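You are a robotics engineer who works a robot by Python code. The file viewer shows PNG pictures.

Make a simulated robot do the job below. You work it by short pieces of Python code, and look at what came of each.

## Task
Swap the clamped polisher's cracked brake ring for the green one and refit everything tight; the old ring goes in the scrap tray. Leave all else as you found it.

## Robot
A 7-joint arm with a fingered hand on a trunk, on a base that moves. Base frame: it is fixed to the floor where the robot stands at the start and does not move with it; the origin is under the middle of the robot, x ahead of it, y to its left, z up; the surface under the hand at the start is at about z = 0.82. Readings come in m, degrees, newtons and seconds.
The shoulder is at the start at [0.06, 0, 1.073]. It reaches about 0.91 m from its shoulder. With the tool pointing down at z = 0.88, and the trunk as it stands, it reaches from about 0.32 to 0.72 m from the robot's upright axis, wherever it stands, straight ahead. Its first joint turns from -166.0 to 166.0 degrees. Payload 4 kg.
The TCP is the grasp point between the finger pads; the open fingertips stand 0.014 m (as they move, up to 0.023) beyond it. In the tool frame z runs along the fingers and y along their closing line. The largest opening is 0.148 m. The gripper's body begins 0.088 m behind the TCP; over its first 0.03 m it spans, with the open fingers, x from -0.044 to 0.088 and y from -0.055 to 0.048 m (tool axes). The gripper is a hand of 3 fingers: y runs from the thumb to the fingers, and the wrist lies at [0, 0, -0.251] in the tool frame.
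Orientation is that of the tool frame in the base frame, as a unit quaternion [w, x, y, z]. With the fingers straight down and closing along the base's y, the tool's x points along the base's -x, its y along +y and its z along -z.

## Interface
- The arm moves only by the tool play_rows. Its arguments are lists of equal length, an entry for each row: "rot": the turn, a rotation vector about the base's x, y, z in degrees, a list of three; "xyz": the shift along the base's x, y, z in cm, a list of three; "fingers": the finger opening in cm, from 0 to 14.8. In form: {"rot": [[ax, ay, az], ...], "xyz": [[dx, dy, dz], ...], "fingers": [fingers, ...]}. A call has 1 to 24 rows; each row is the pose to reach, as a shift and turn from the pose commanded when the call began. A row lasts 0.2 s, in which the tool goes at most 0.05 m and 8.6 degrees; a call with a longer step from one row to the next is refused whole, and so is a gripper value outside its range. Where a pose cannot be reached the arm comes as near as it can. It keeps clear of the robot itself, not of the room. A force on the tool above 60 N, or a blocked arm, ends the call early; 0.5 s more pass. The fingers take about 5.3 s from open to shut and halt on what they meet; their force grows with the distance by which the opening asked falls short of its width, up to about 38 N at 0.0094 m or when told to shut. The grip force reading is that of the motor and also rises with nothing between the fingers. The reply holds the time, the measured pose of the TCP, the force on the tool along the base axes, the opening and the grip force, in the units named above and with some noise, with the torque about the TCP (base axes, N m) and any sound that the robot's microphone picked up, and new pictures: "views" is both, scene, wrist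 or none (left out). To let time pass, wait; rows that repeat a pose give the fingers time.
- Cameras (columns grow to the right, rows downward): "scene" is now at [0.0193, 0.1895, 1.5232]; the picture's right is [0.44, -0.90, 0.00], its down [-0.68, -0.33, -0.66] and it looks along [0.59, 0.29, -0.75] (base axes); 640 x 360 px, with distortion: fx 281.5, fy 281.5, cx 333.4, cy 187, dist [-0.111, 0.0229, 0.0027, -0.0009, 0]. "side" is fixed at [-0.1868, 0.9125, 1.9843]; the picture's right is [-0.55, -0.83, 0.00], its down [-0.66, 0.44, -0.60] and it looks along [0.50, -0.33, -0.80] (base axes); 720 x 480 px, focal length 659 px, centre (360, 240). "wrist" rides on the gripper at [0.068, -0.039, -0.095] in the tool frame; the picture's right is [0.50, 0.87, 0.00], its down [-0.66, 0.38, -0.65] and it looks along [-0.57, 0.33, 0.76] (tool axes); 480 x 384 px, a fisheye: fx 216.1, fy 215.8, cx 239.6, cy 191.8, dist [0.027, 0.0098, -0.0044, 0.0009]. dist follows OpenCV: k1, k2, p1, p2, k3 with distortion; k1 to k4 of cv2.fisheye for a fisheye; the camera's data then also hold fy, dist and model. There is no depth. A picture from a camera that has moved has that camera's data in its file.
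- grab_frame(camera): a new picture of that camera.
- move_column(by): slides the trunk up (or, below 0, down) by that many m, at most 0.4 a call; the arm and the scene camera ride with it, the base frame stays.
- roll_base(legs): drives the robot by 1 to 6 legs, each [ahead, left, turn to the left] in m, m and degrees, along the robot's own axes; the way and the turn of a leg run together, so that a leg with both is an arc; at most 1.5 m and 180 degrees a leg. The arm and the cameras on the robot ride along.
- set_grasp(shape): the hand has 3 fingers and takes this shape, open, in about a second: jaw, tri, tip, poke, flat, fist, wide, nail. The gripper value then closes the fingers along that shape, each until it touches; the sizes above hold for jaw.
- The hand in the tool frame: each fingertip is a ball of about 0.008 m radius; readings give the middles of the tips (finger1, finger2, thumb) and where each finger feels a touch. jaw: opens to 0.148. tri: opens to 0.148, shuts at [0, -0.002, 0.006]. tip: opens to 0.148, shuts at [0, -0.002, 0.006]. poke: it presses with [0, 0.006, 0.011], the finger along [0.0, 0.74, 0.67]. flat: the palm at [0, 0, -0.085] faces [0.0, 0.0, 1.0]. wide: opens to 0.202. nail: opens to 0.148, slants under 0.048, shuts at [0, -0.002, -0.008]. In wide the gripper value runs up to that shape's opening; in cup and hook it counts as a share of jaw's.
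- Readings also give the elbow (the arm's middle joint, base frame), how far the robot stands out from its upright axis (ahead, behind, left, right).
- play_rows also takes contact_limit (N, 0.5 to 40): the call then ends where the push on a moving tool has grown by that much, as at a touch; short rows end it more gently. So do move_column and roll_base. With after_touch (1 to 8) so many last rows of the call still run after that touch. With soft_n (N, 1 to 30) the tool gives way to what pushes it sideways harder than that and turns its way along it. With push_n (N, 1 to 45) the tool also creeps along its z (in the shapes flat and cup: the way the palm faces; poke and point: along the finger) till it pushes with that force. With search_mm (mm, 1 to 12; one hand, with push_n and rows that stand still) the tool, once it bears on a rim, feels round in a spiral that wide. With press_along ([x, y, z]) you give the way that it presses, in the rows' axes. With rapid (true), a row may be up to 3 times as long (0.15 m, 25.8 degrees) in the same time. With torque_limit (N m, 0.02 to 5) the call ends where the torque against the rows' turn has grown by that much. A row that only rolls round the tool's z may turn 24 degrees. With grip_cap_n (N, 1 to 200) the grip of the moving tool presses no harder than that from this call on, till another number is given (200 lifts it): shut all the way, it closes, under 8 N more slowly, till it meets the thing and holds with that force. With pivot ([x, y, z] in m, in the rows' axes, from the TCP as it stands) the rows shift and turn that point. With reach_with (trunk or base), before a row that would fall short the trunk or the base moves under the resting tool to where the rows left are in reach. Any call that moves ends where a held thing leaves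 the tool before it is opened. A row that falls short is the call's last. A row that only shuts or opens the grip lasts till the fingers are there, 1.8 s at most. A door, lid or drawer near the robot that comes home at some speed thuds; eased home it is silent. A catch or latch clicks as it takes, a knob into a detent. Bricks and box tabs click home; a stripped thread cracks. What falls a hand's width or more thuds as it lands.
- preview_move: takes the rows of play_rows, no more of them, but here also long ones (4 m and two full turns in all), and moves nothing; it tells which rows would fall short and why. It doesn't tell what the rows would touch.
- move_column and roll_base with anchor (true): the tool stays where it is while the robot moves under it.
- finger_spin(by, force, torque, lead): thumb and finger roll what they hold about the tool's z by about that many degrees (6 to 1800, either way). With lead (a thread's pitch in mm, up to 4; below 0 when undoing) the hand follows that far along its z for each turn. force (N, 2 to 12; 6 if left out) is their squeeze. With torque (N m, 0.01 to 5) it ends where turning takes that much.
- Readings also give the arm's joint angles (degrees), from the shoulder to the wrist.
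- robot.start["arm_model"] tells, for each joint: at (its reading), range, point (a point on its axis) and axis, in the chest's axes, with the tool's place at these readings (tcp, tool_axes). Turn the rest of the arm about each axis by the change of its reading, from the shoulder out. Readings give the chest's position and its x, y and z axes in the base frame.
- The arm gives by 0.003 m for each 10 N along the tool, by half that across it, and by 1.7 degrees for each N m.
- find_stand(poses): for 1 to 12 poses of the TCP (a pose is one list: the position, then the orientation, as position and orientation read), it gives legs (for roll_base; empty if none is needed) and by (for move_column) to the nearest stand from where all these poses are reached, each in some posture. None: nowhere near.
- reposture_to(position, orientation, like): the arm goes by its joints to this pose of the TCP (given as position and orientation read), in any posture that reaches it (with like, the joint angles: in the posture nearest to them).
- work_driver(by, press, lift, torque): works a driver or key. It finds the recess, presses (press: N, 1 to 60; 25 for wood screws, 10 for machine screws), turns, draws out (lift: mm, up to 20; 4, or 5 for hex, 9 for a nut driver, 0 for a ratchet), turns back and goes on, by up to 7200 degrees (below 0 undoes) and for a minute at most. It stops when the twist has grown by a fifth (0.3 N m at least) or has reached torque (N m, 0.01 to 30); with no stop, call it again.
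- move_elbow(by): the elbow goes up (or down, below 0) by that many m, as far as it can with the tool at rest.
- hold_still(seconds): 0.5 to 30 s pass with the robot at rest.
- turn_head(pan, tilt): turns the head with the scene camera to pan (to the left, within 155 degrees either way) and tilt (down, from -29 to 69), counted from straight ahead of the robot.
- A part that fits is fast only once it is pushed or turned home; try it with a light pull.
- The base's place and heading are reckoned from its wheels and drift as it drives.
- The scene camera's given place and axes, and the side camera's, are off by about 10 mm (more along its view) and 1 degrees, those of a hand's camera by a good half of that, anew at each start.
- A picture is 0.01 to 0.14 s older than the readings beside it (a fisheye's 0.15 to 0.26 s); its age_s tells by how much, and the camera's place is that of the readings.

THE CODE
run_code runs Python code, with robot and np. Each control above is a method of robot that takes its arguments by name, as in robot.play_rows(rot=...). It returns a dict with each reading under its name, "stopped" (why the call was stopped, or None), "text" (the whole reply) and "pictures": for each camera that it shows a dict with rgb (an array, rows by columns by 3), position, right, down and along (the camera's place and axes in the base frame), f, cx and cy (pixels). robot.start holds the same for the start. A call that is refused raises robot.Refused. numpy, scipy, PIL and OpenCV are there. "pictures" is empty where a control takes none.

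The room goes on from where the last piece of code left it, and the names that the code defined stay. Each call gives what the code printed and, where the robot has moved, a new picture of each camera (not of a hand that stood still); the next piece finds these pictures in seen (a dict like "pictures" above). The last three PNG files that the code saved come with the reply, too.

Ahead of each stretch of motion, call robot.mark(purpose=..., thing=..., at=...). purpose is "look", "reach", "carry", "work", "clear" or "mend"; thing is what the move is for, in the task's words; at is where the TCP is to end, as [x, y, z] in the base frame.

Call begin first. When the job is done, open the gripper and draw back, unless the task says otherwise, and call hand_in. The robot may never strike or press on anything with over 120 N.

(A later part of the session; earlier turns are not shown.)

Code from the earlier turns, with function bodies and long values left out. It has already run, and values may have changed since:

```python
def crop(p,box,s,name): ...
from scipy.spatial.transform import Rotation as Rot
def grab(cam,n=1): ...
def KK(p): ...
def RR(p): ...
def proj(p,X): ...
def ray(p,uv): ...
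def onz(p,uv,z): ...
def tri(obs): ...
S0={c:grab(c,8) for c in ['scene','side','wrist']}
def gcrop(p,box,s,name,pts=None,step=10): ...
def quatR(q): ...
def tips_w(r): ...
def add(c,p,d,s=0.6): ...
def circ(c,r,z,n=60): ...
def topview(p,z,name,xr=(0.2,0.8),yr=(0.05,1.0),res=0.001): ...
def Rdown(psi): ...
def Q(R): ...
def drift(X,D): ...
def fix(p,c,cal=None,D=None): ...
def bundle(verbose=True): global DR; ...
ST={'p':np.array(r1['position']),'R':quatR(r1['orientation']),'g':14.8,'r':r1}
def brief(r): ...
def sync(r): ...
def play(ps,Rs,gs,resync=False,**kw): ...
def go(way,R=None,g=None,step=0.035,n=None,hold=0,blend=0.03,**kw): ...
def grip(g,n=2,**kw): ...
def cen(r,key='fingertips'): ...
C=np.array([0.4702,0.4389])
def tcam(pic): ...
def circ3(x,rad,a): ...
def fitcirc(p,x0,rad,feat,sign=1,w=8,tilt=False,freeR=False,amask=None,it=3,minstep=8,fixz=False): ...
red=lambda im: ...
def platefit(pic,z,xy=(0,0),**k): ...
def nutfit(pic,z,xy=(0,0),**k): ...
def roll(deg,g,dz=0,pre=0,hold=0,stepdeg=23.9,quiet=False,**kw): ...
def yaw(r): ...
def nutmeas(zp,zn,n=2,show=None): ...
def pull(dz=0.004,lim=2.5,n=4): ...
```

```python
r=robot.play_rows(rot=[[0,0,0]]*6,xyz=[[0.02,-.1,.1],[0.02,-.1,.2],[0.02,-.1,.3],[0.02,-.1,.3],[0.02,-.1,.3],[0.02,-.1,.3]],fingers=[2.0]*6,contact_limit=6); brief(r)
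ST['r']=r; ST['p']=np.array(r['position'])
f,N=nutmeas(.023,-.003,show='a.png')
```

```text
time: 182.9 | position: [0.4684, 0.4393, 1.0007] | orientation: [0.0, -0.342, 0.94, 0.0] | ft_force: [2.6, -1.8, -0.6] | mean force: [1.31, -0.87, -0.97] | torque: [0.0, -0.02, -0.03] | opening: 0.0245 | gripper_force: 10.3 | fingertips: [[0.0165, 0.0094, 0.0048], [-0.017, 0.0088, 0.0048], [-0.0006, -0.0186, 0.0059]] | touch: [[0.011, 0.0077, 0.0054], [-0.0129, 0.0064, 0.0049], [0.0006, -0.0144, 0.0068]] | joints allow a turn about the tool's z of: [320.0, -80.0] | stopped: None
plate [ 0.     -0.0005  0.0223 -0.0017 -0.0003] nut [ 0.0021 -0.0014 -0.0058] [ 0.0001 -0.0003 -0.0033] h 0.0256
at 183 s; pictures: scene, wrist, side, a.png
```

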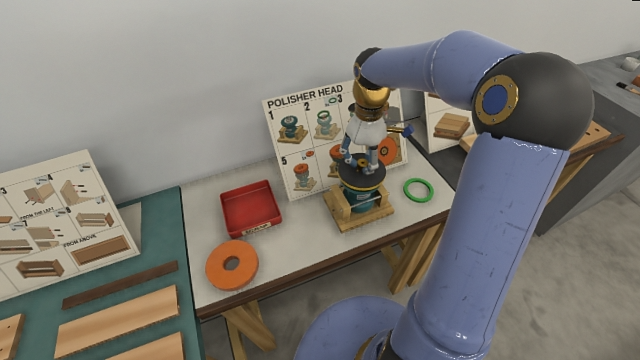

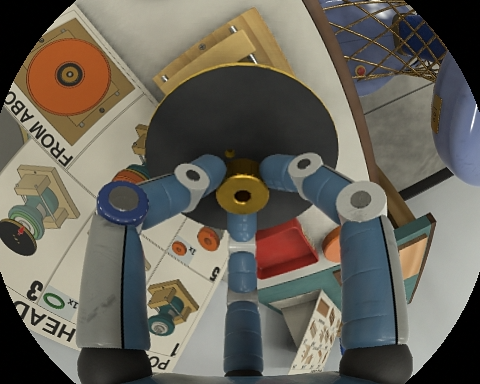

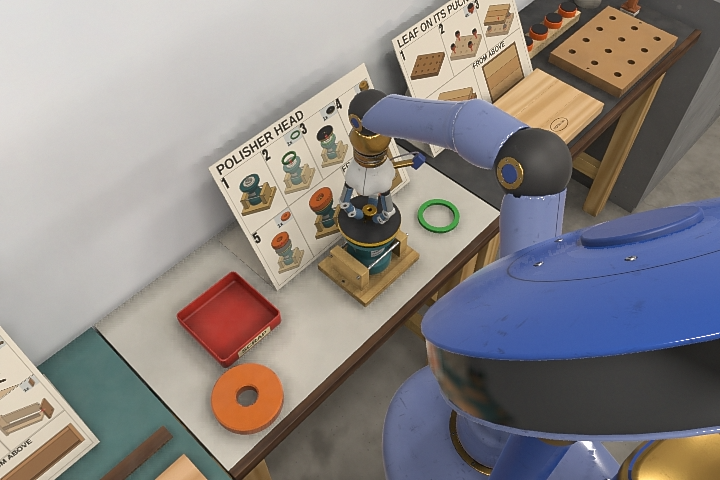

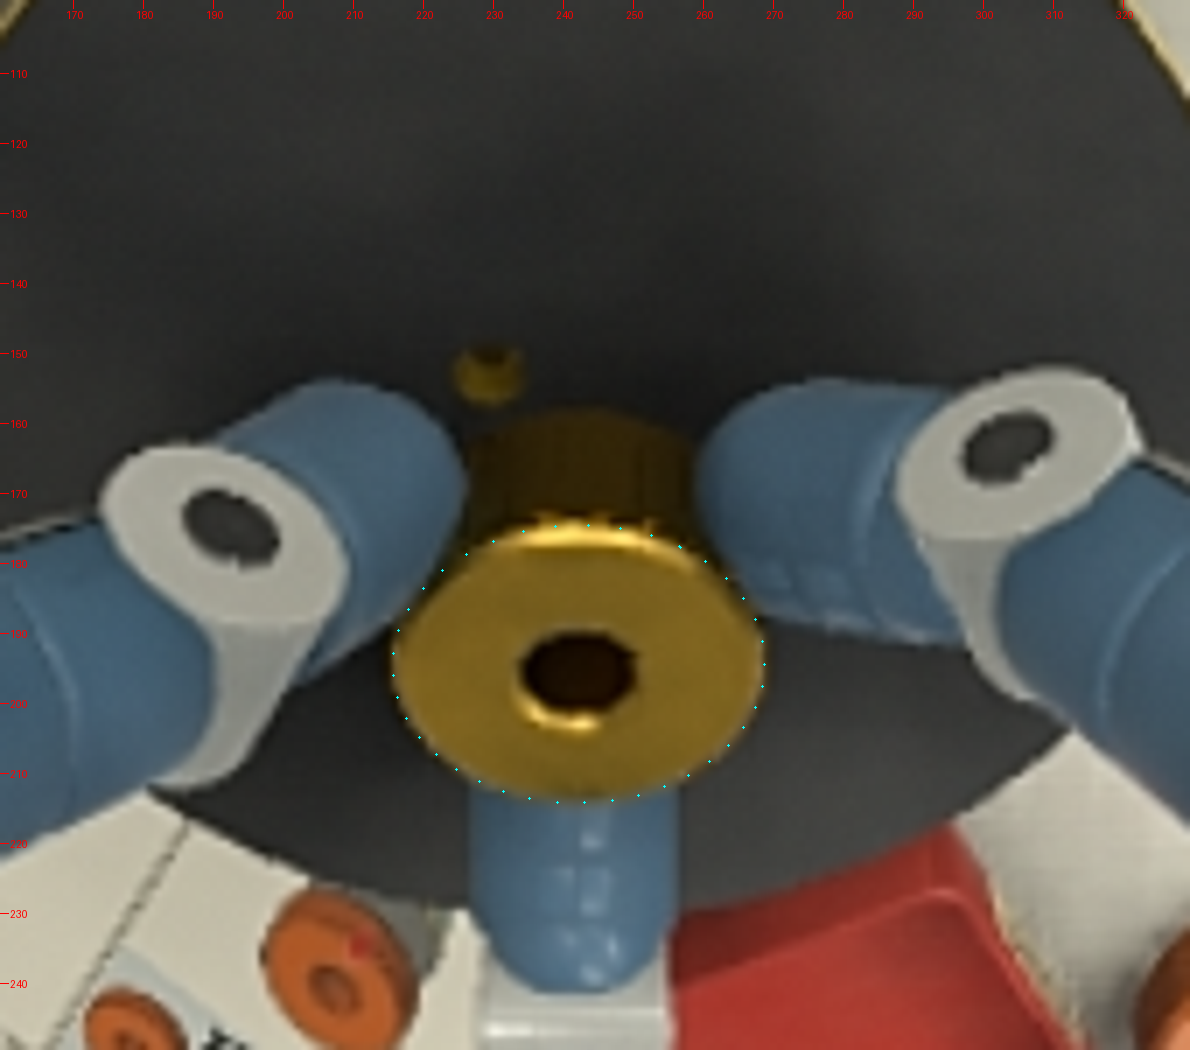

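```python
NUTS=np.array([0.423,0.286])
robot.mark(purpose="carry",thing="brass nut",at=[NUTS[0],NUTS[1],0.835])
ST['R']=Rdown(40)
r=go(ST['p']+[0.0006,-0.0004,0.02],n=5,contact_limit=8)
if not r['stopped']:
    SA={'wrist':grab('wrist',4)}; rA=r
    r=go([[0.468,0.435,1.04],[0.43,0.30,1.03],[NUTS[0],NUTS[1],0.95],[NUTS[0],NUTS[1],0.846]],Rdown(-30),blend=0.04)
    r=go([NUTS[0],NUTS[1],0.828],n=10,contact_limit=2.5)
    gcrop(SA['wrist'],(160,100,330,250),7,'a.png')
```

```text
time: 184.9 | position: [0.4709, 0.4377, 1.0215] | orientation: [0.0, -0.342, 0.94, 0.0] | ft_force: [0.8, 0.0, -1.3] | torque: [0.0, 0.02, -0.01] | opening: 0.0245 | gripper_force: 10.1 | fingertips: [[0.0172, 0.0101, 0.0059], [-0.0175, 0.0101, 0.0048], [-0.0002, -0.0194, 0.0054]] | touch: [[0.0124, 0.0089, 0.0064], [-0.0128, 0.006, 0.0048], [0.0012, -0.0138, 0.0043]] | joints allow a turn about the tool's z of: [310.0, -80.0] | stopped: None
time: 187.8 | position: [0.426, 0.2858, 0.8457] | orientation: [-0.001, 0.259, 0.966, -0.002] | ft_force: [-0.5, 0.1, -0.2] | torque: [0.01, 0.03, -0.04] | opening: 0.0245 | gripper_force: 10.0 | fingertips: [[0.0172, 0.0101, 0.0059], [-0.0184, 0.009, 0.0049], [-0.0002, -0.0194, 0.0054]] | touch: [[0.0107, 0.0083, 0.0063], [-0.0134, 0.0062, 0.0044], [0.0006, -0.0124, 0.0055]] | joints allow a turn about the tool's z of: [310.0, -130.0] | stopped: None
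time: 189.9 | position: [0.4239, 0.2851, 0.8348] | orientation: [-0.001, 0.259, 0.966, -0.002] | ft_force: [-0.9, 0.5, 1.5] | torque: [0.01, 0.01, 0.03] | opening: 0.0243 | gripper_force: 9.7 | fingertips: [[0.0157, 0.0107, 0.0046], [-0.0169, 0.009, 0.0047], [-0.0002, -0.0194, 0.0054]] | touch: [[0.0125, 0.0085, 0.0068], [-0.0127, 0.0065, 0.0047], [0.002, -0.0143, 0.0066]] | joints allow a turn about the tool's z of: [310.0, -130.0] | stopped in row 8: the force on the tool changed by as much as was asked; the commanded pose now lies on the row's line, as far along as the tool got | stopped: stopped in row 8: the force on the tool changed by as much as was asked; the commanded pose now lies on the row's line, as far along as the tool got
at 190 s; pictures: scene, wrist, side, a.png
```

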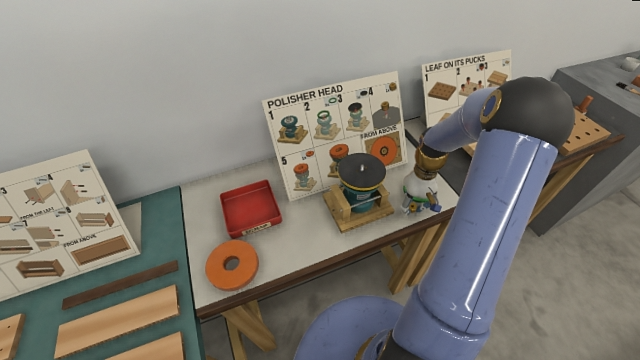

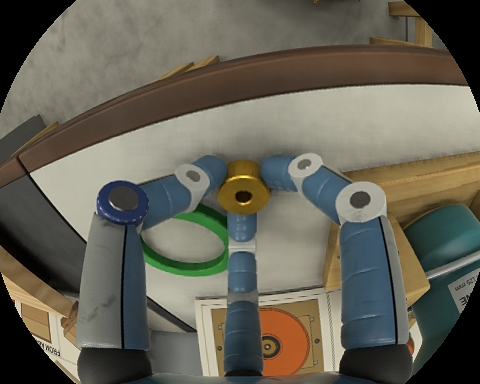

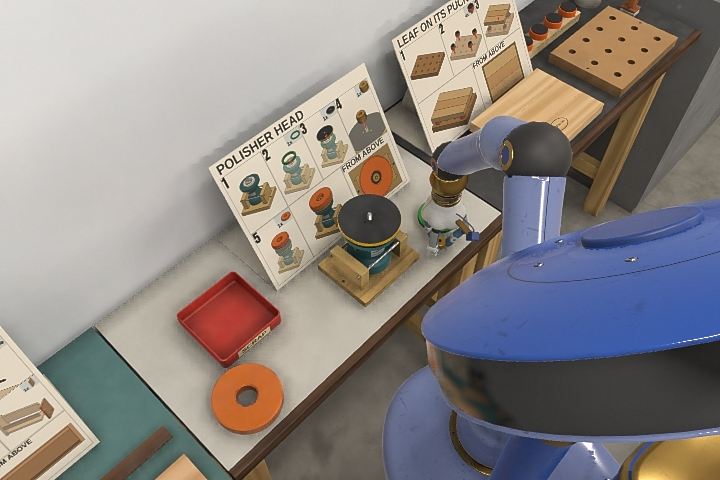

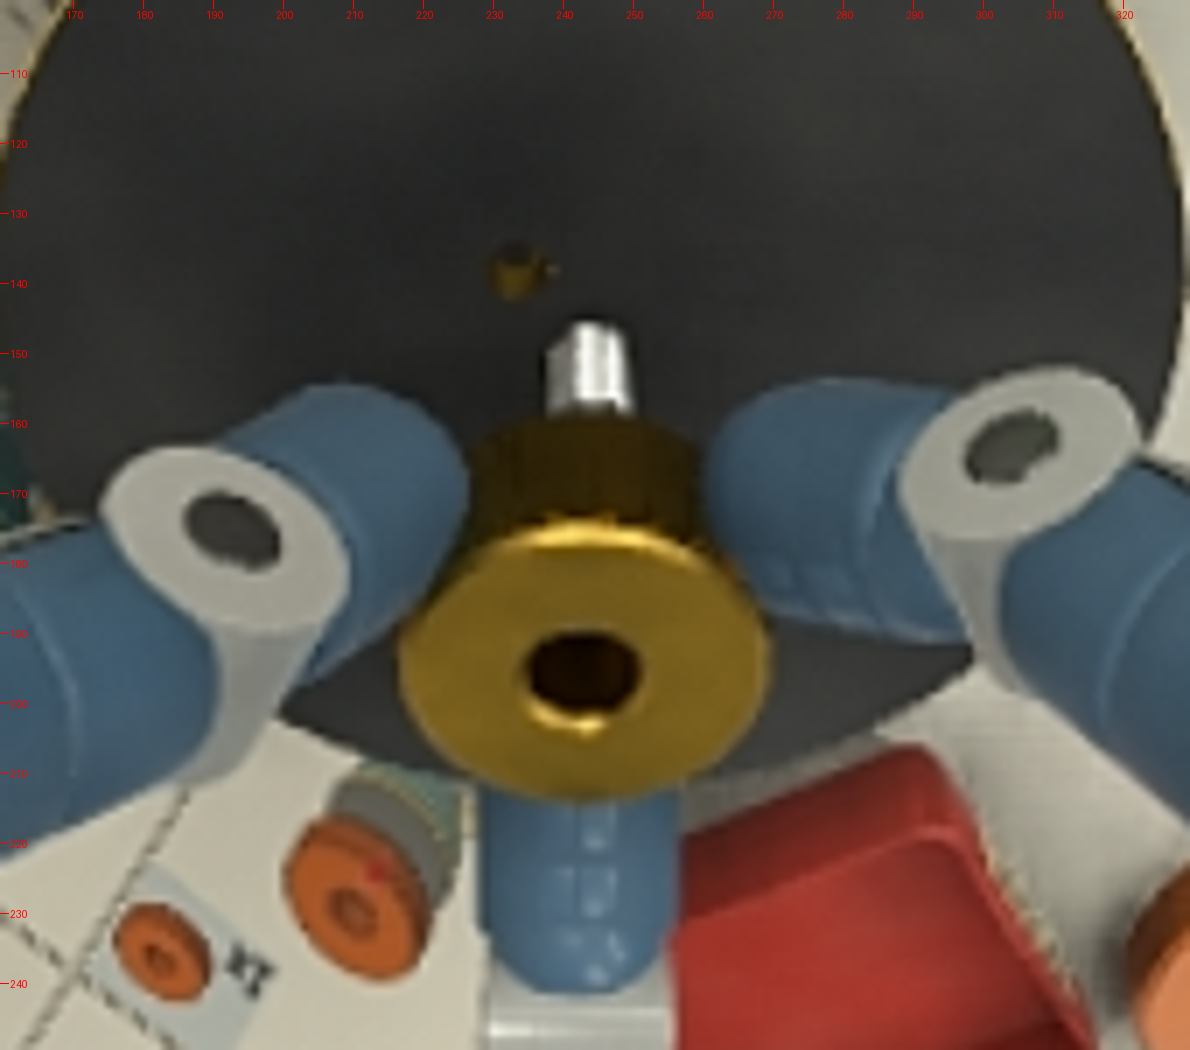

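```python
NUTC=cen(r)[0]; print(NUTC)
robot.mark(purpose="clear",thing="brass nut",at=[NUTS[0],NUTS[1],0.87])
ST['R']=Rdown(-30)
p0=ST['p'].copy()
r=play([p0,p0+[0,0,.008],p0+[0,0,.025],p0+[0,0,.045]],[ST['R']]*4,[3.9]*4)
robot.mark(purpose="reach",thing="backing plate",at=[C[0],C[1],0.98])
C=np.array([0.4699,0.4386])
rB=go([[0.425,0.29,1.03],[0.465,0.425,1.05],[C[0],C[1],1.012]],Rdown(-30),g=14.0,blend=0.05,step=.03,hold=3)
SB={c:grab(c,6) for c in ['scene','side','wrist']}
f=platefit(SB['wrist'],.034,tilt=True); print(f)
gcrop(SB['wrist'],(190,110,290,200),10,'a.png')
```

```text
[0.4238 0.2849 0.8299]
time: 192.0 | position: [0.4239, 0.2861, 0.8804] | orientation: [0.0, 0.259, 0.966, -0.002] | ft_force: [-0.2, -0.5, -0.1] | torque: [0.02, 0.04, 0.02] | opening: 0.0381 | gripper_force: 0.1 | fingertips: [[0.0249, 0.0135, 0.006], [-0.0248, 0.0132, 0.0063], [0.0004, -0.0278, 0.0064]] | joints allow a turn about the tool's z of: [310.0, -130.0] | stopped: None
time: 195.5 | position: [0.4715, 0.4391, 1.0104] | orientation: [-0.001, 0.259, 0.966, -0.003] | ft_force: [-0.3, -0.2, -0.5] | mean force: [0.03, 0.38, -0.21] | torque: [-0.04, -0.01, 0.02] | opening: 0.1383 | gripper_force: 0.2 | fingertips: [[0.0671, 0.0387, 0.0056], [-0.0676, 0.0394, 0.0062], [0.0, -0.0772, 0.0056]] | joints allow a turn about the tool's z of: [250.0, -150.0] | stopped: None
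(array([-0.    , -0.0007,  0.0325, -0.0052,  0.0028]), np.float64(0.060999999999999964), np.float64(0.01969001386806725), 179)
at 196 s; pictures: scene, wrist, side, a.png
```

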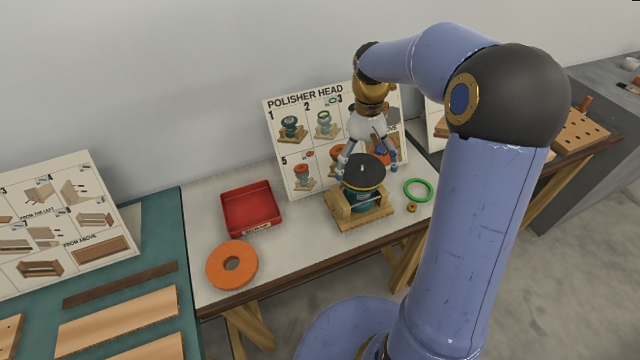

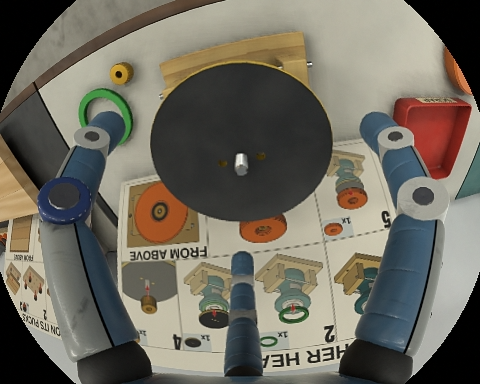

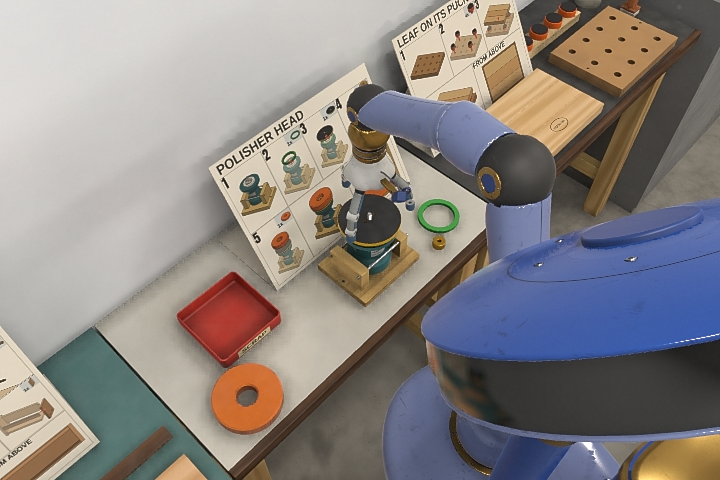

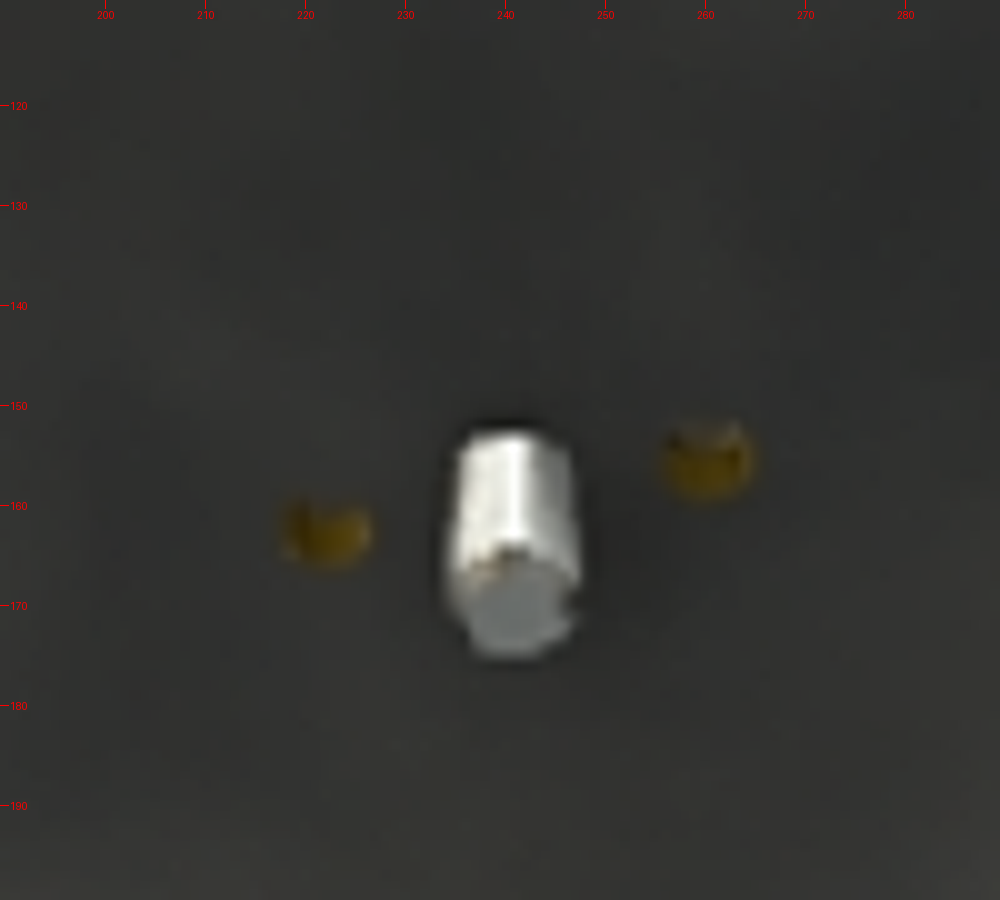

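```python
p=tcam(SB['wrist']); H=onz(p,[(222.2,162.4),(260.2,155.4)],f[0][2]); print(H, np.degrees(np.arctan2(*(H[1]-H[0])[[1,0]])))
d=ST['R'].apply([f[0][0],f[0][1],0])
r=go(ST['p']+d+[0,0,-.0295],contact_limit=4,hold=1)
if not r['stopped']:
    r=grip(11.0,3,grip_cap_n=16); print(cen(r)); rC=r; pC=ST['p'].copy()
    SC={'wrist':grab('wrist',4),'side':grab('side',4)}
    print(platefit(SC['wrist'],.003,tilt=True))
    gcrop(SC['side'],(320,150,430,260),8,'b.png')
```

```text
[[-0.0084 -0.0102  0.0325]
 [ 0.0087  0.0086  0.0325]] 47.614746516388784
time: 197.1 | position: [0.4696, 0.4381, 0.9805] | orientation: [-0.003, 0.258, 0.966, -0.002] | ft_force: [0.0, -0.5, -0.2] | torque: [-0.01, 0.0, -0.01] | opening: 0.1383 | gripper_force: 0.1 | fingertips: [[0.0671, 0.0387, 0.0056], [-0.0676, 0.0394, 0.0062], [0.0, -0.0772, 0.0056]] | joints allow a turn about the tool's z of: [290.0, -150.0] | stopped: None
time: 198.4 | position: [0.4697, 0.4386, 0.981] | orientation: [-0.001, 0.26, 0.966, -0.003] | ft_force: [1.4, 1.9, 0.3] | mean force: [-0.19, 0.43, 0.24] | torque: [-0.03, 0.01, -0.01] | opening: 0.1164 | gripper_force: 16.1 | fingertips: [[0.0555, 0.0309, 0.0063], [-0.056, 0.0307, 0.0063], [-0.0005, -0.0677, 0.0072]] | touch: [[0.0519, 0.0278, 0.0067], [-0.0522, 0.029, 0.0066], [-0.0002, -0.0632, 0.0063]] | joints allow a turn about the tool's z of: [290.0, -150.0] | stopped: None
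(array([0.4685, 0.4362, 0.9744]), array([-0.0002, -0.0027,  0.0066]), np.float64(0.06502728724190422))
(array([ 0.0003, -0.0022,  0.0042, -0.0068,  0.0003]), np.float64(0.06099999999999987), np.float64(0.0699399150815327), 154)
at 198 s; pictures: scene, wrist, side, b.png
```

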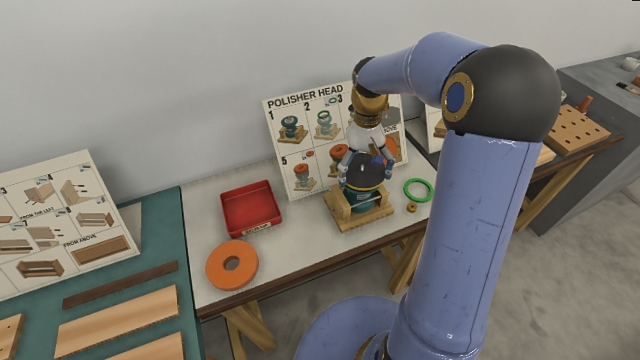

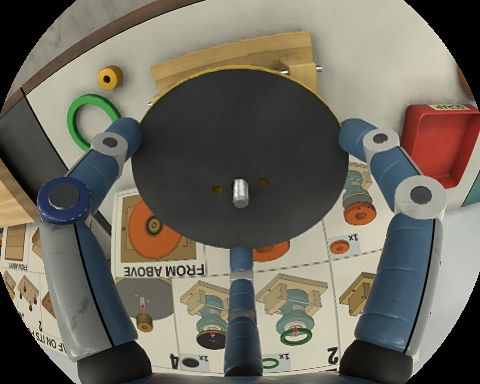

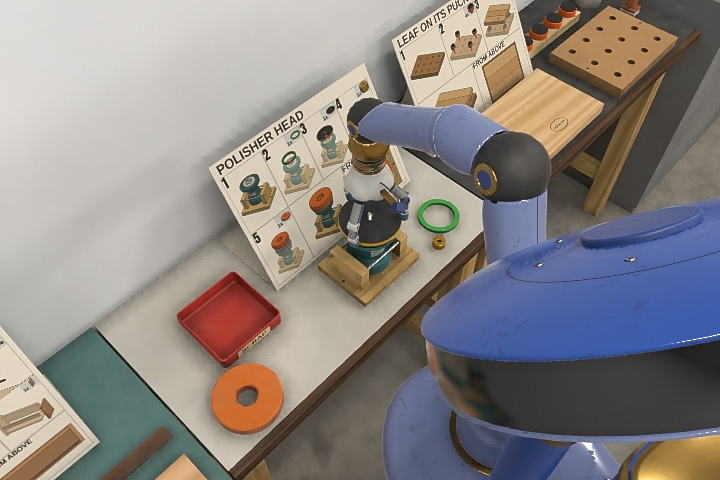

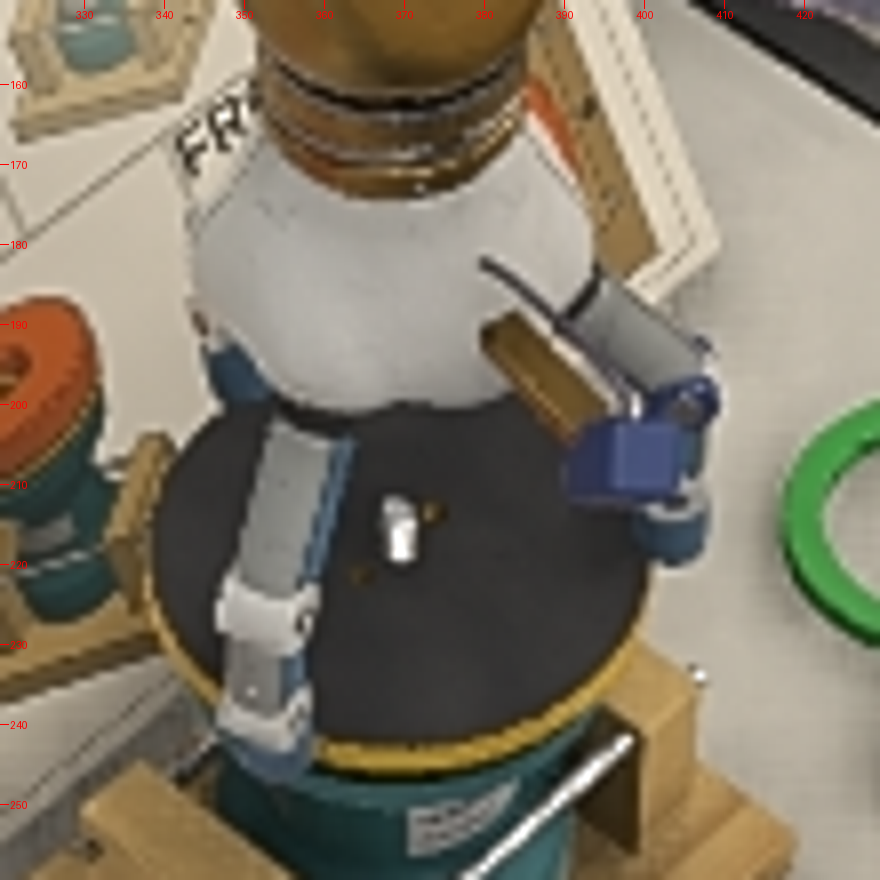

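```python
PLS=np.array([0.397,0.603])
robot.mark(purpose="carry",thing="backing plate",at=[PLS[0],PLS[1],0.836])
r=go(ST['p']+[0,0,.04],n=10,contact_limit=14)
SD={'wrist':grab('wrist',4),'side':grab('side',4),'scene':grab('scene',4)}
print(platefit(SD['wrist'],.004,tilt=True))
gcrop(SD['side'],(320,150,430,260),8,'b.png')
```

```text
time: 201.0 | position: [0.4704, 0.4378, 1.0229] | orientation: [-0.001, 0.26, 0.966, -0.003] | ft_force: [-0.1, -0.9, -1.1] | torque: [-0.02, 0.0, 0.01] | opening: 0.1156 | gripper_force: 15.6 | fingertips: [[0.0548, 0.0319, 0.0061], [-0.056, 0.0307, 0.0063], [-0.0005, -0.0677, 0.0072]] | touch: [[0.0519, 0.0291, 0.0067], [-0.0522, 0.0282, 0.0058], [-0.0001, -0.0627, 0.0063]] | joints allow a turn about the tool's z of: [240.0, -150.0] | stopped: None
(array([ 0.0001, -0.0021,  0.0044, -0.0108,  0.001 ]), np.float64(0.0609999999999999), np.float64(0.04690530216456074), 154)
at 201 s; pictures: scene, wrist, side, b.png
```

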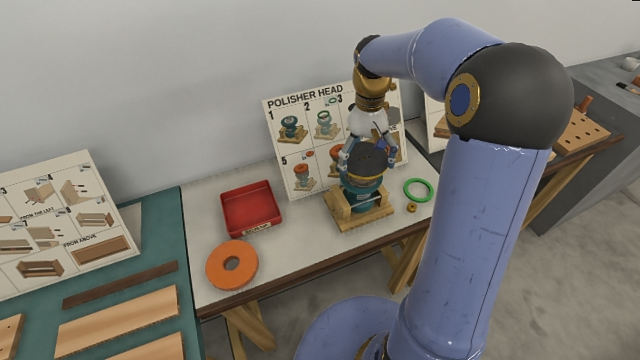

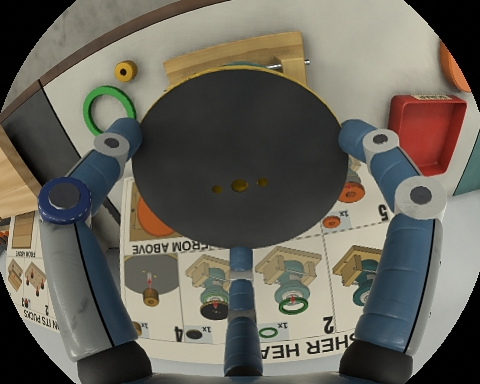

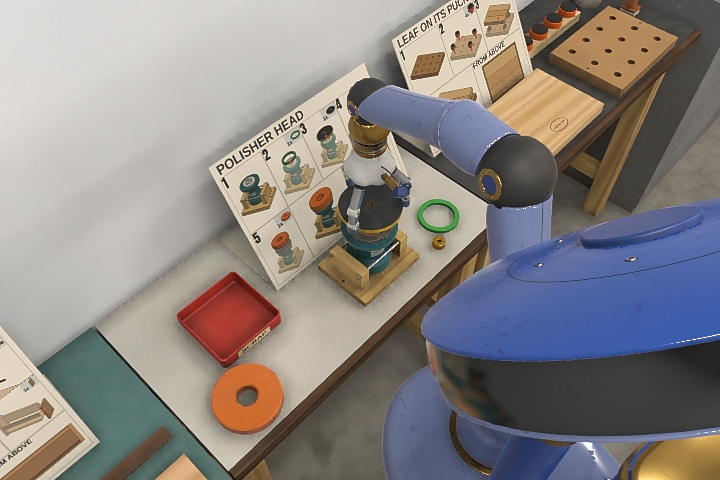

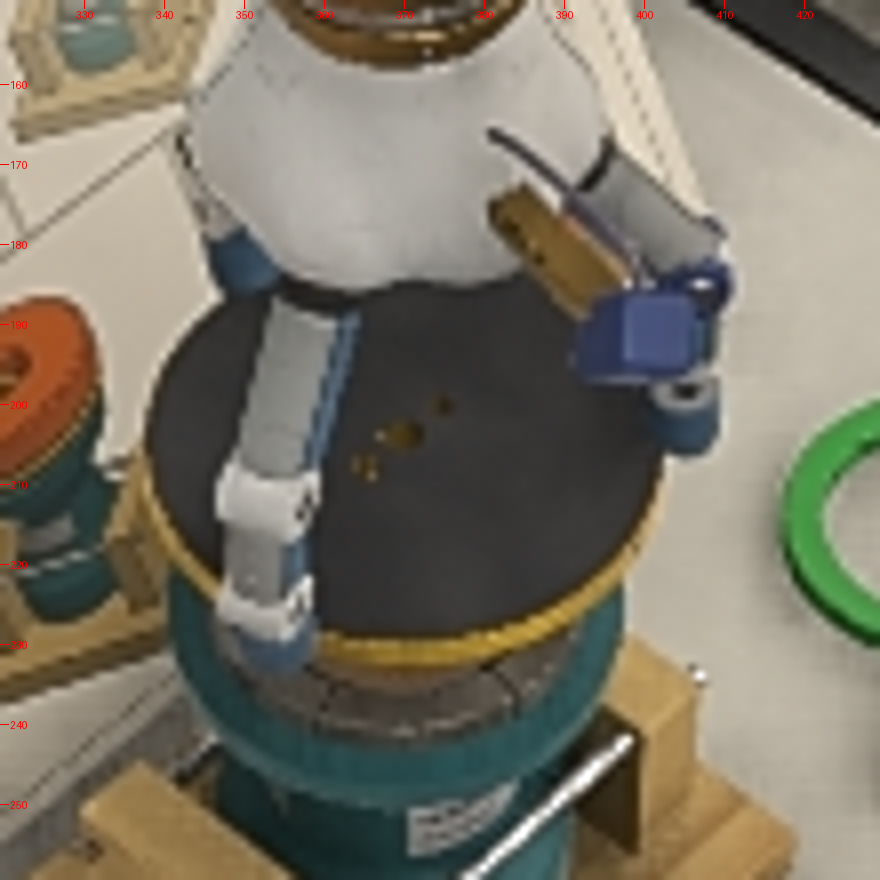

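```python
r=go([[0.465,0.45,1.035],[0.405,0.595,1.02],[PLS[0],PLS[1],0.94],[PLS[0],PLS[1],0.85]],blend=0.04,step=.03)
r=go([PLS[0],PLS[1],0.828],n=12,contact_limit=2.5)
SE={'wrist':grab('wrist',4),'side':grab('side',6),'scene':grab('scene',6)}; rE=r
print(platefit(SE['wrist'],.004,tilt=True))
gcrop(SE['side'],(270,180,430,350),6,'b.png')
```

```text
time: 204.4 | position: [0.397, 0.6007, 0.848] | orientation: [-0.001, 0.258, 0.966, -0.003] | ft_force: [-0.1, 0.1, -0.9] | torque: [0.0, -0.01, -0.05] | opening: 0.1159 | gripper_force: 16.1 | fingertips: [[0.0552, 0.0312, 0.0061], [-0.0554, 0.0314, 0.0061], [-0.0005, -0.0677, 0.0072]] | touch: [[0.0512, 0.0285, 0.0063], [-0.0525, 0.0295, 0.0065], [0.0002, -0.0635, 0.0061]] | joints allow a turn about the tool's z of: [270.0, -180.0] | stopped: None
time: 206.7 | position: [0.3975, 0.6024, 0.8368] | orientation: [-0.001, 0.26, 0.966, -0.003] | ft_force: [-0.3, 0.6, 0.5] | torque: [-0.07, 0.02, 0.04] | opening: 0.1158 | gripper_force: 15.6 | fingertips: [[0.0552, 0.0312, 0.0061], [-0.0554, 0.0314, 0.0061], [-0.0005, -0.0677, 0.0072]] | touch: [[0.0521, 0.0287, 0.0064], [-0.0518, 0.029, 0.0051], [-0.0004, -0.0621, 0.0064]] | joints allow a turn about the tool's z of: [270.0, -180.0] | stopped in row 9: the force on the tool changed by as much as was asked; the commanded pose now lies on the row's line, as far along as the tool got | stopped: stopped in row 9: the force on the tool changed by as much as was asked; the commanded pose now lies on the row's line, as far along as the tool got
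(array([ 0.0003, -0.0021,  0.0043, -0.0087, -0.0001]), np.float64(0.06099999999999997), np.float64(0.03804603578477429), 155)
at 207 s; pictures: scene, wrist, side, b.png
```

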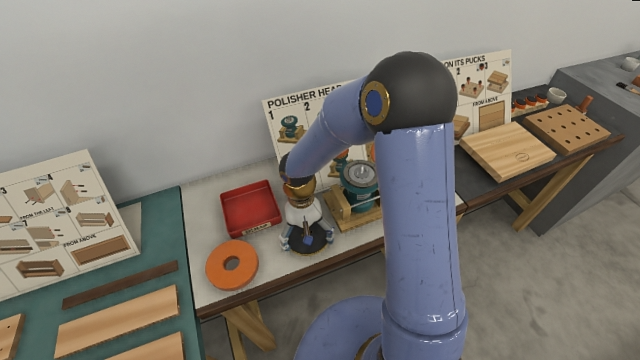

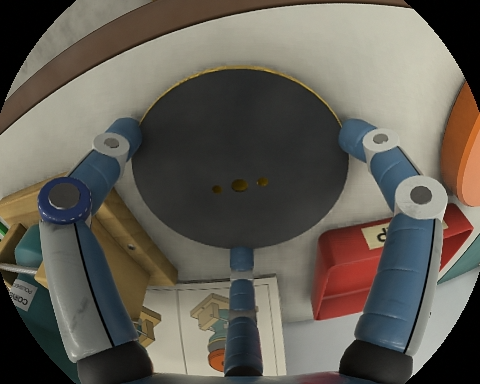

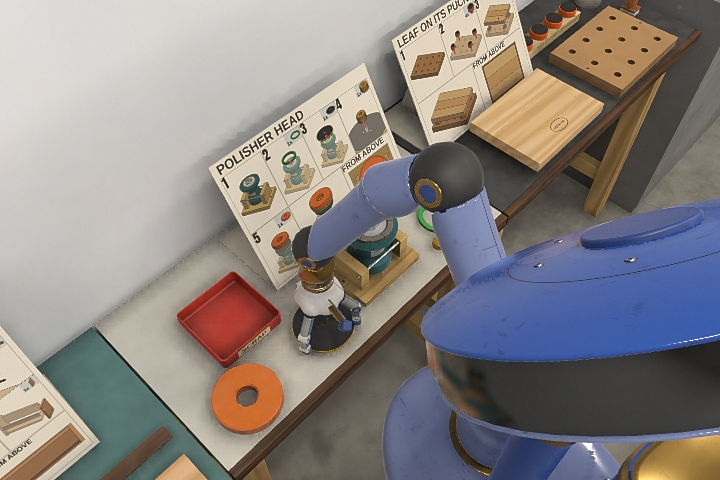

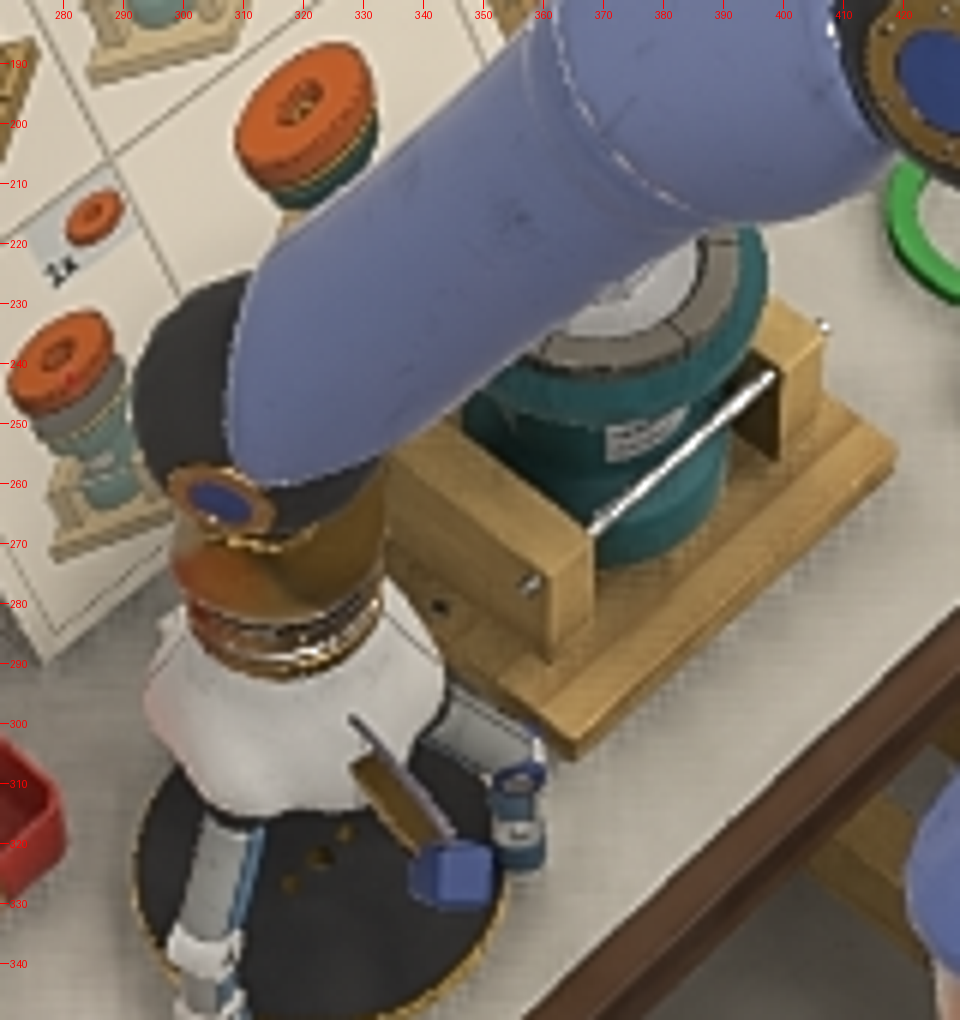

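```python
PLC=cen(rE)[0]; print(PLC)
robot.mark(purpose="clear",thing="backing plate",at=[PLS[0],PLS[1],0.88])
ST['R']=Rdown(-30); p0=ST['p'].copy(); pPL=p0.copy()
r=play([p0,p0+[0,0,.008],p0+[0,0,.025],p0+[0,0,.045]],[ST['R']]*4,[13.6]*4)
robot.mark(purpose="reach",thing="cracked brake ring",at=[C[0],C[1],0.972])
rF=go([[0.398,0.60,1.03],[0.464,0.452,1.045],[C[0],C[1],1.005]],g=11.0,blend=0.05,step=.03,hold=3)
SF={c:grab(c,6) for c in ['scene','side','wrist']}
gcrop(SF['wrist'],(140,40,345,235),6,'a.png')
gcrop(SF['side'],(320,170,430,270),8,'b.png')
```

```text
[0.3962 0.5999 0.8304]
time: 209.0 | position: [0.3979, 0.6035, 0.8819] | orientation: [-0.001, 0.26, 0.966, -0.002] | ft_force: [0.2, 0.3, -0.6] | torque: [-0.01, 0.0, 0.01] | opening: 0.1364 | gripper_force: 0.0 | fingertips: [[0.0657, 0.0382, 0.0054], [-0.0658, 0.0374, 0.0063], [-0.0002, -0.0763, 0.0062]] | joints allow a turn about the tool's z of: [270.0, -180.0] | stopped: None
time: 212.7 | position: [0.4689, 0.4406, 1.0053] | orientation: [-0.002, 0.26, 0.966, -0.002] | ft_force: [0.0, 0.2, 0.1] | mean force: [0.22, -0.08, -0.27] | torque: [0.0, -0.01, -0.01] | opening: 0.1074 | gripper_force: 0.1 | fingertips: [[0.0542, 0.031, 0.0054], [-0.0542, 0.0307, 0.0056], [0.0001, -0.0638, 0.0059]] | joints allow a turn about the tool's z of: [290.0, -150.0] | stopped: None
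at 213 s; pictures: scene, wrist, side, a.png, b.png
```

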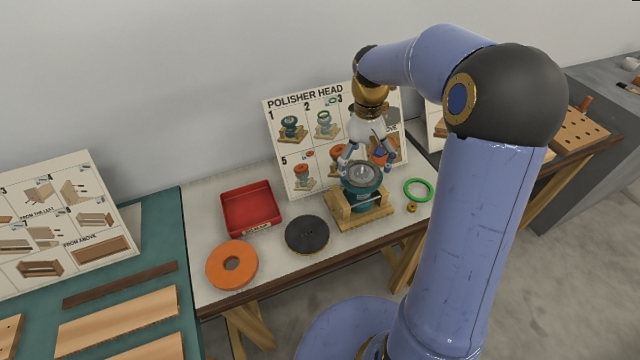

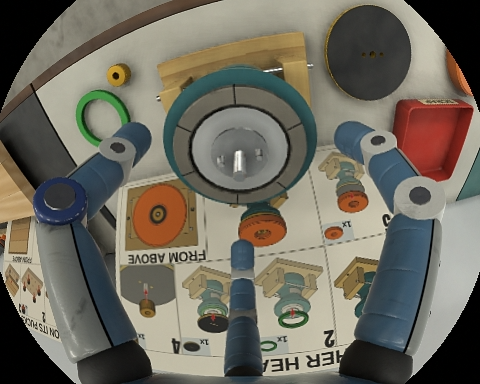

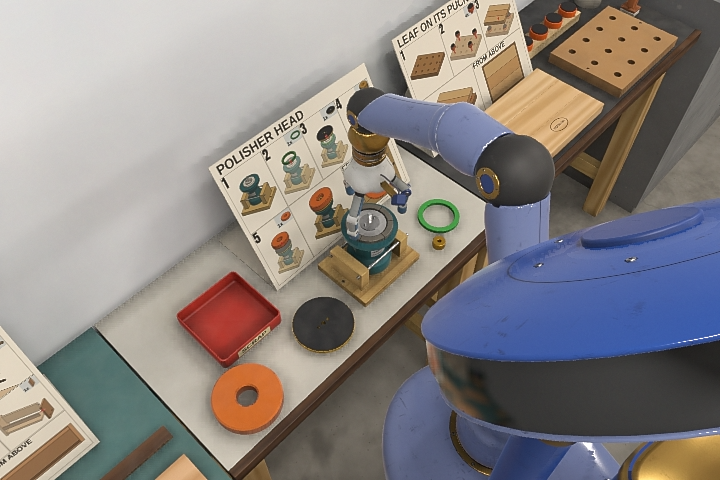

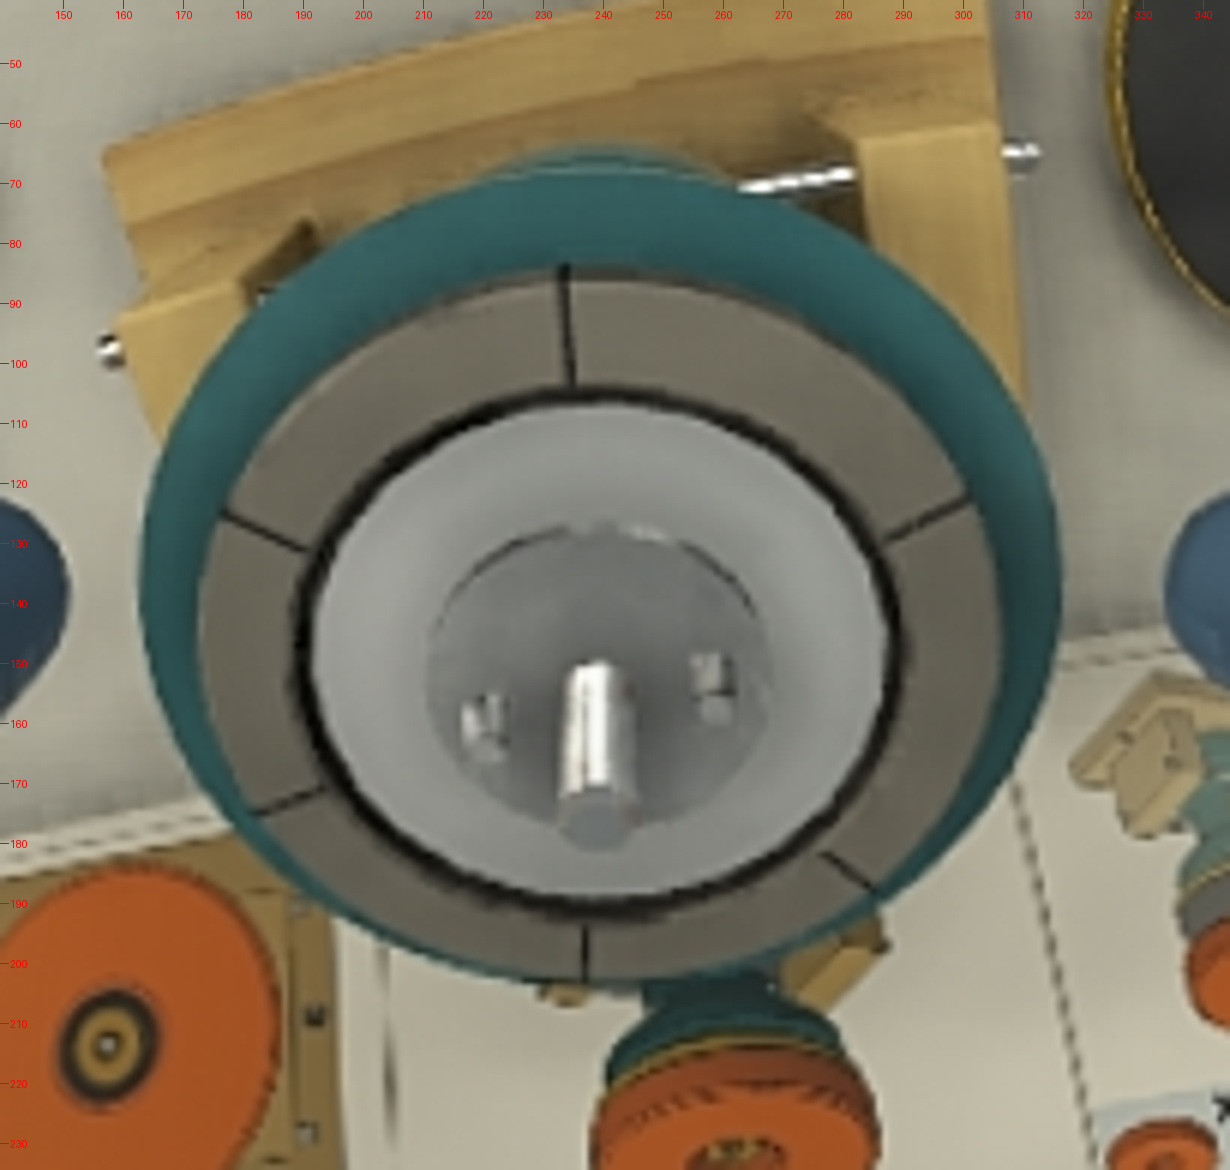

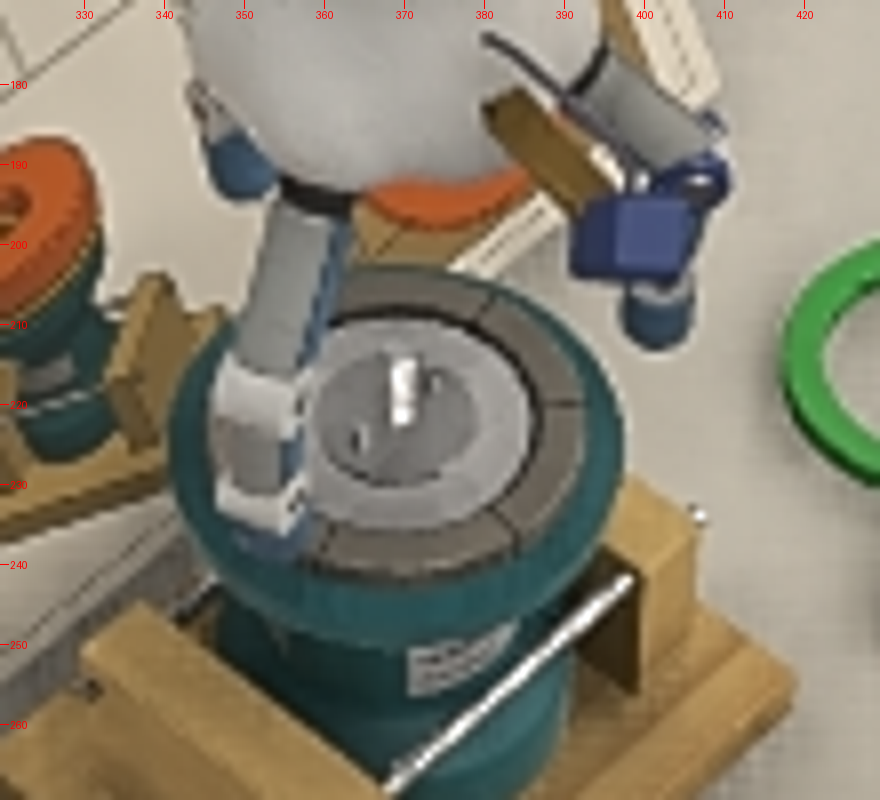

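```python
pB=tcam(SB['wrist']); d=ray(pB,(240.4,170))[0]; o=pB['position']; t=((np.array([0,-.0007])-o[:2])@d[:2])/(d[:2]@d[:2]); print('stud top in B',o+t*d)
p=tcam(SF['wrist'])
zp=0.0325-(1.0104-1.0053)
print('stud top now',onz(p,[(238.7,176.3)],(o+t*d)[2]-0.0051))
for z in [zp+.009,zp+.011,zp+.013]:
    print('z',z,'boss',fitcirc(p,[0,-.002,z],0.033,red,-1,w=5,freeR=True,fixz=True))
    print('  ring',fitcirc(p,[0,-.002,z],0.046,lambda im:im[...,0],-1,w=5,freeR=True,fixz=True,minstep=5))
    print('  ringin',fitcirc(p,[0,-.002,z],0.035,lambda im:im[...,0],1,w=3,freeR=True,fixz=True,minstep=5))
print(onz(p,[(220.5,163.3),(258.8,157)],zp+.004))
print('green',fitcirc(fix(SF['wrist'],'wrist'),[.488,.235,.829],0.046,lambda im:im[...,1]-im[...,0],-1,w=4,freeR=True,fixz=True,minstep=5))
print('green side',fitcirc(fix(S0['side'],'side'),[.488,.235,.825],0.046,lambda im:im[...,1]-im[...,0],-1,w=3,freeR=True,fixz=True,minstep=5))
print('old side',fitcirc(fix(SF['side'],'side'),[.471,.438,.966],0.046,lambda im:im[...,0],-1,w=3,freeR=True,fixz=True,minstep=5))
print('plate side',fitcirc(fix(SB['side'],'side'),[.471,.438,.977],0.061,lambda im:im[...,0],1,w=3,freeR=True,fixz=True,minstep=5))
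```

```text
stud top in B [-0.0002 -0.0011  0.0201]
stud top now [[-0.0016 -0.0015  0.015 ]]
z 0.03640000000000012 boss (array([ 0.0017, -0.0029,  0.0364,  0.    ,  0.    ]), np.float64(0.03169981664772795), np.float64(0.24411701593612095), 180)
  ring (array([ 0.0011, -0.0025,  0.0364, -0.    ,  0.    ]), np.float64(0.04494520947872923), np.float64(0.23791374356143682), 180)
  ringin (array([ 0.0011, -0.0027,  0.0364, -0.    , -0.    ]), np.float64(0.034191013177827544), np.float64(0.26467038524529607), 180)
z 0.038400000000000115 boss (array([ 0.0007, -0.0023,  0.0384,  0.    ,  0.    ]), np.float64(0.032209223724807966), np.float64(0.2494983990604972), 180)
  ring (array([ 0.    , -0.0019,  0.0384, -0.    ,  0.    ]), np.float64(0.04567175212871251), np.float64(0.24004648415875518), 180)
  ringin (array([ 0.    , -0.0021,  0.0384, -0.    , -0.    ]), np.float64(0.03474611435692294), np.float64(0.25711027906789263), 180)
z 0.040400000000000116 boss (array([-0.0004, -0.0017,  0.0404,  0.    ,  0.    ]), np.float64(0.03272320578023359), np.float64(0.24198334789903936), 180)
  ring (array([-0.001 , -0.0013,  0.0404, -0.    ,  0.    ]), np.float64(0.046401620330906536), np.float64(0.24504325103334662), 180)
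  ringin (array([-0.001 , -0.0015,  0.0404, -0.    , -0.    ]), np.float64(0.03529810663507424), np.float64(0.2652770196515444), 180)
[[-0.0089 -0.0111  0.0314]
 [ 0.0078  0.008   0.0314]]
green (array([ 0.4874,  0.2374,  0.829 , -0.    , -0.    ]), np.float64(0.04775096193712692), np.float64(0.2527236039305309), 126)
green side (array([ 0.4891,  0.2347,  0.825 , -0.    , -0.    ]), np.float64(0.04757331762105378), np.float64(0.25630056081922026), 180)
old side (array([0.4693, 0.4395, 0.966 , 0.    , 0.    ]), np.float64(0.04705038048579371), np.float64(0.2689489020999935), 160)
plate side (array([ 0.4714,  0.4383,  0.977 , -0.    , -0.    ]), np.float64(0.061902227715542546), np.float64(0.025419973034431484), 161)
at 213 s; pictures: none, as the robot has not moved
```

```python
d=ST['R'].apply([-0.001,-0.0014,0])
pF=ST['p'].copy()
r=go(ST['p']+d+[0,0,-.0345],g=9.9,n=10,contact_limit=2.5,hold=2)
SG={'wrist':grab('wrist',4),'side':grab('side',4)}; rG=r
p=tcam(SG['wrist'])
print('boss',fitcirc(p,[0,0,.006],0.0326,red,-1,w=6))
gcrop(SG['wrist'],(100,40,385,260),4,'a.png')
gcrop(SG['side'],(320,170,430,270),8,'b.png')
```

```text
time: 215.3 | position: [0.4693, 0.4363, 0.9707] | orientation: [-0.002, 0.26, 0.966, -0.002] | ft_force: [-0.2, -0.7, 0.2] | mean force: [-0.48, -0.18, 0.49] | torque: [0.0, 0.0, 0.02] | opening: 0.0984 | gripper_force: 0.0 | fingertips: [[0.0486, 0.0272, 0.0055], [-0.0488, 0.0296, 0.0061], [0.0, -0.0571, 0.0059]] | joints allow a turn about the tool's z of: [290.0, -150.0] | stopped: None
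boss (array([ 0.0012,  0.002 ,  0.0065, -0.    ,  0.    ]), np.float64(0.03260000000001535), np.float64(0.2503738362392428), 176)
at 215 s; pictures: scene, wrist, side, a.png, b.png
```

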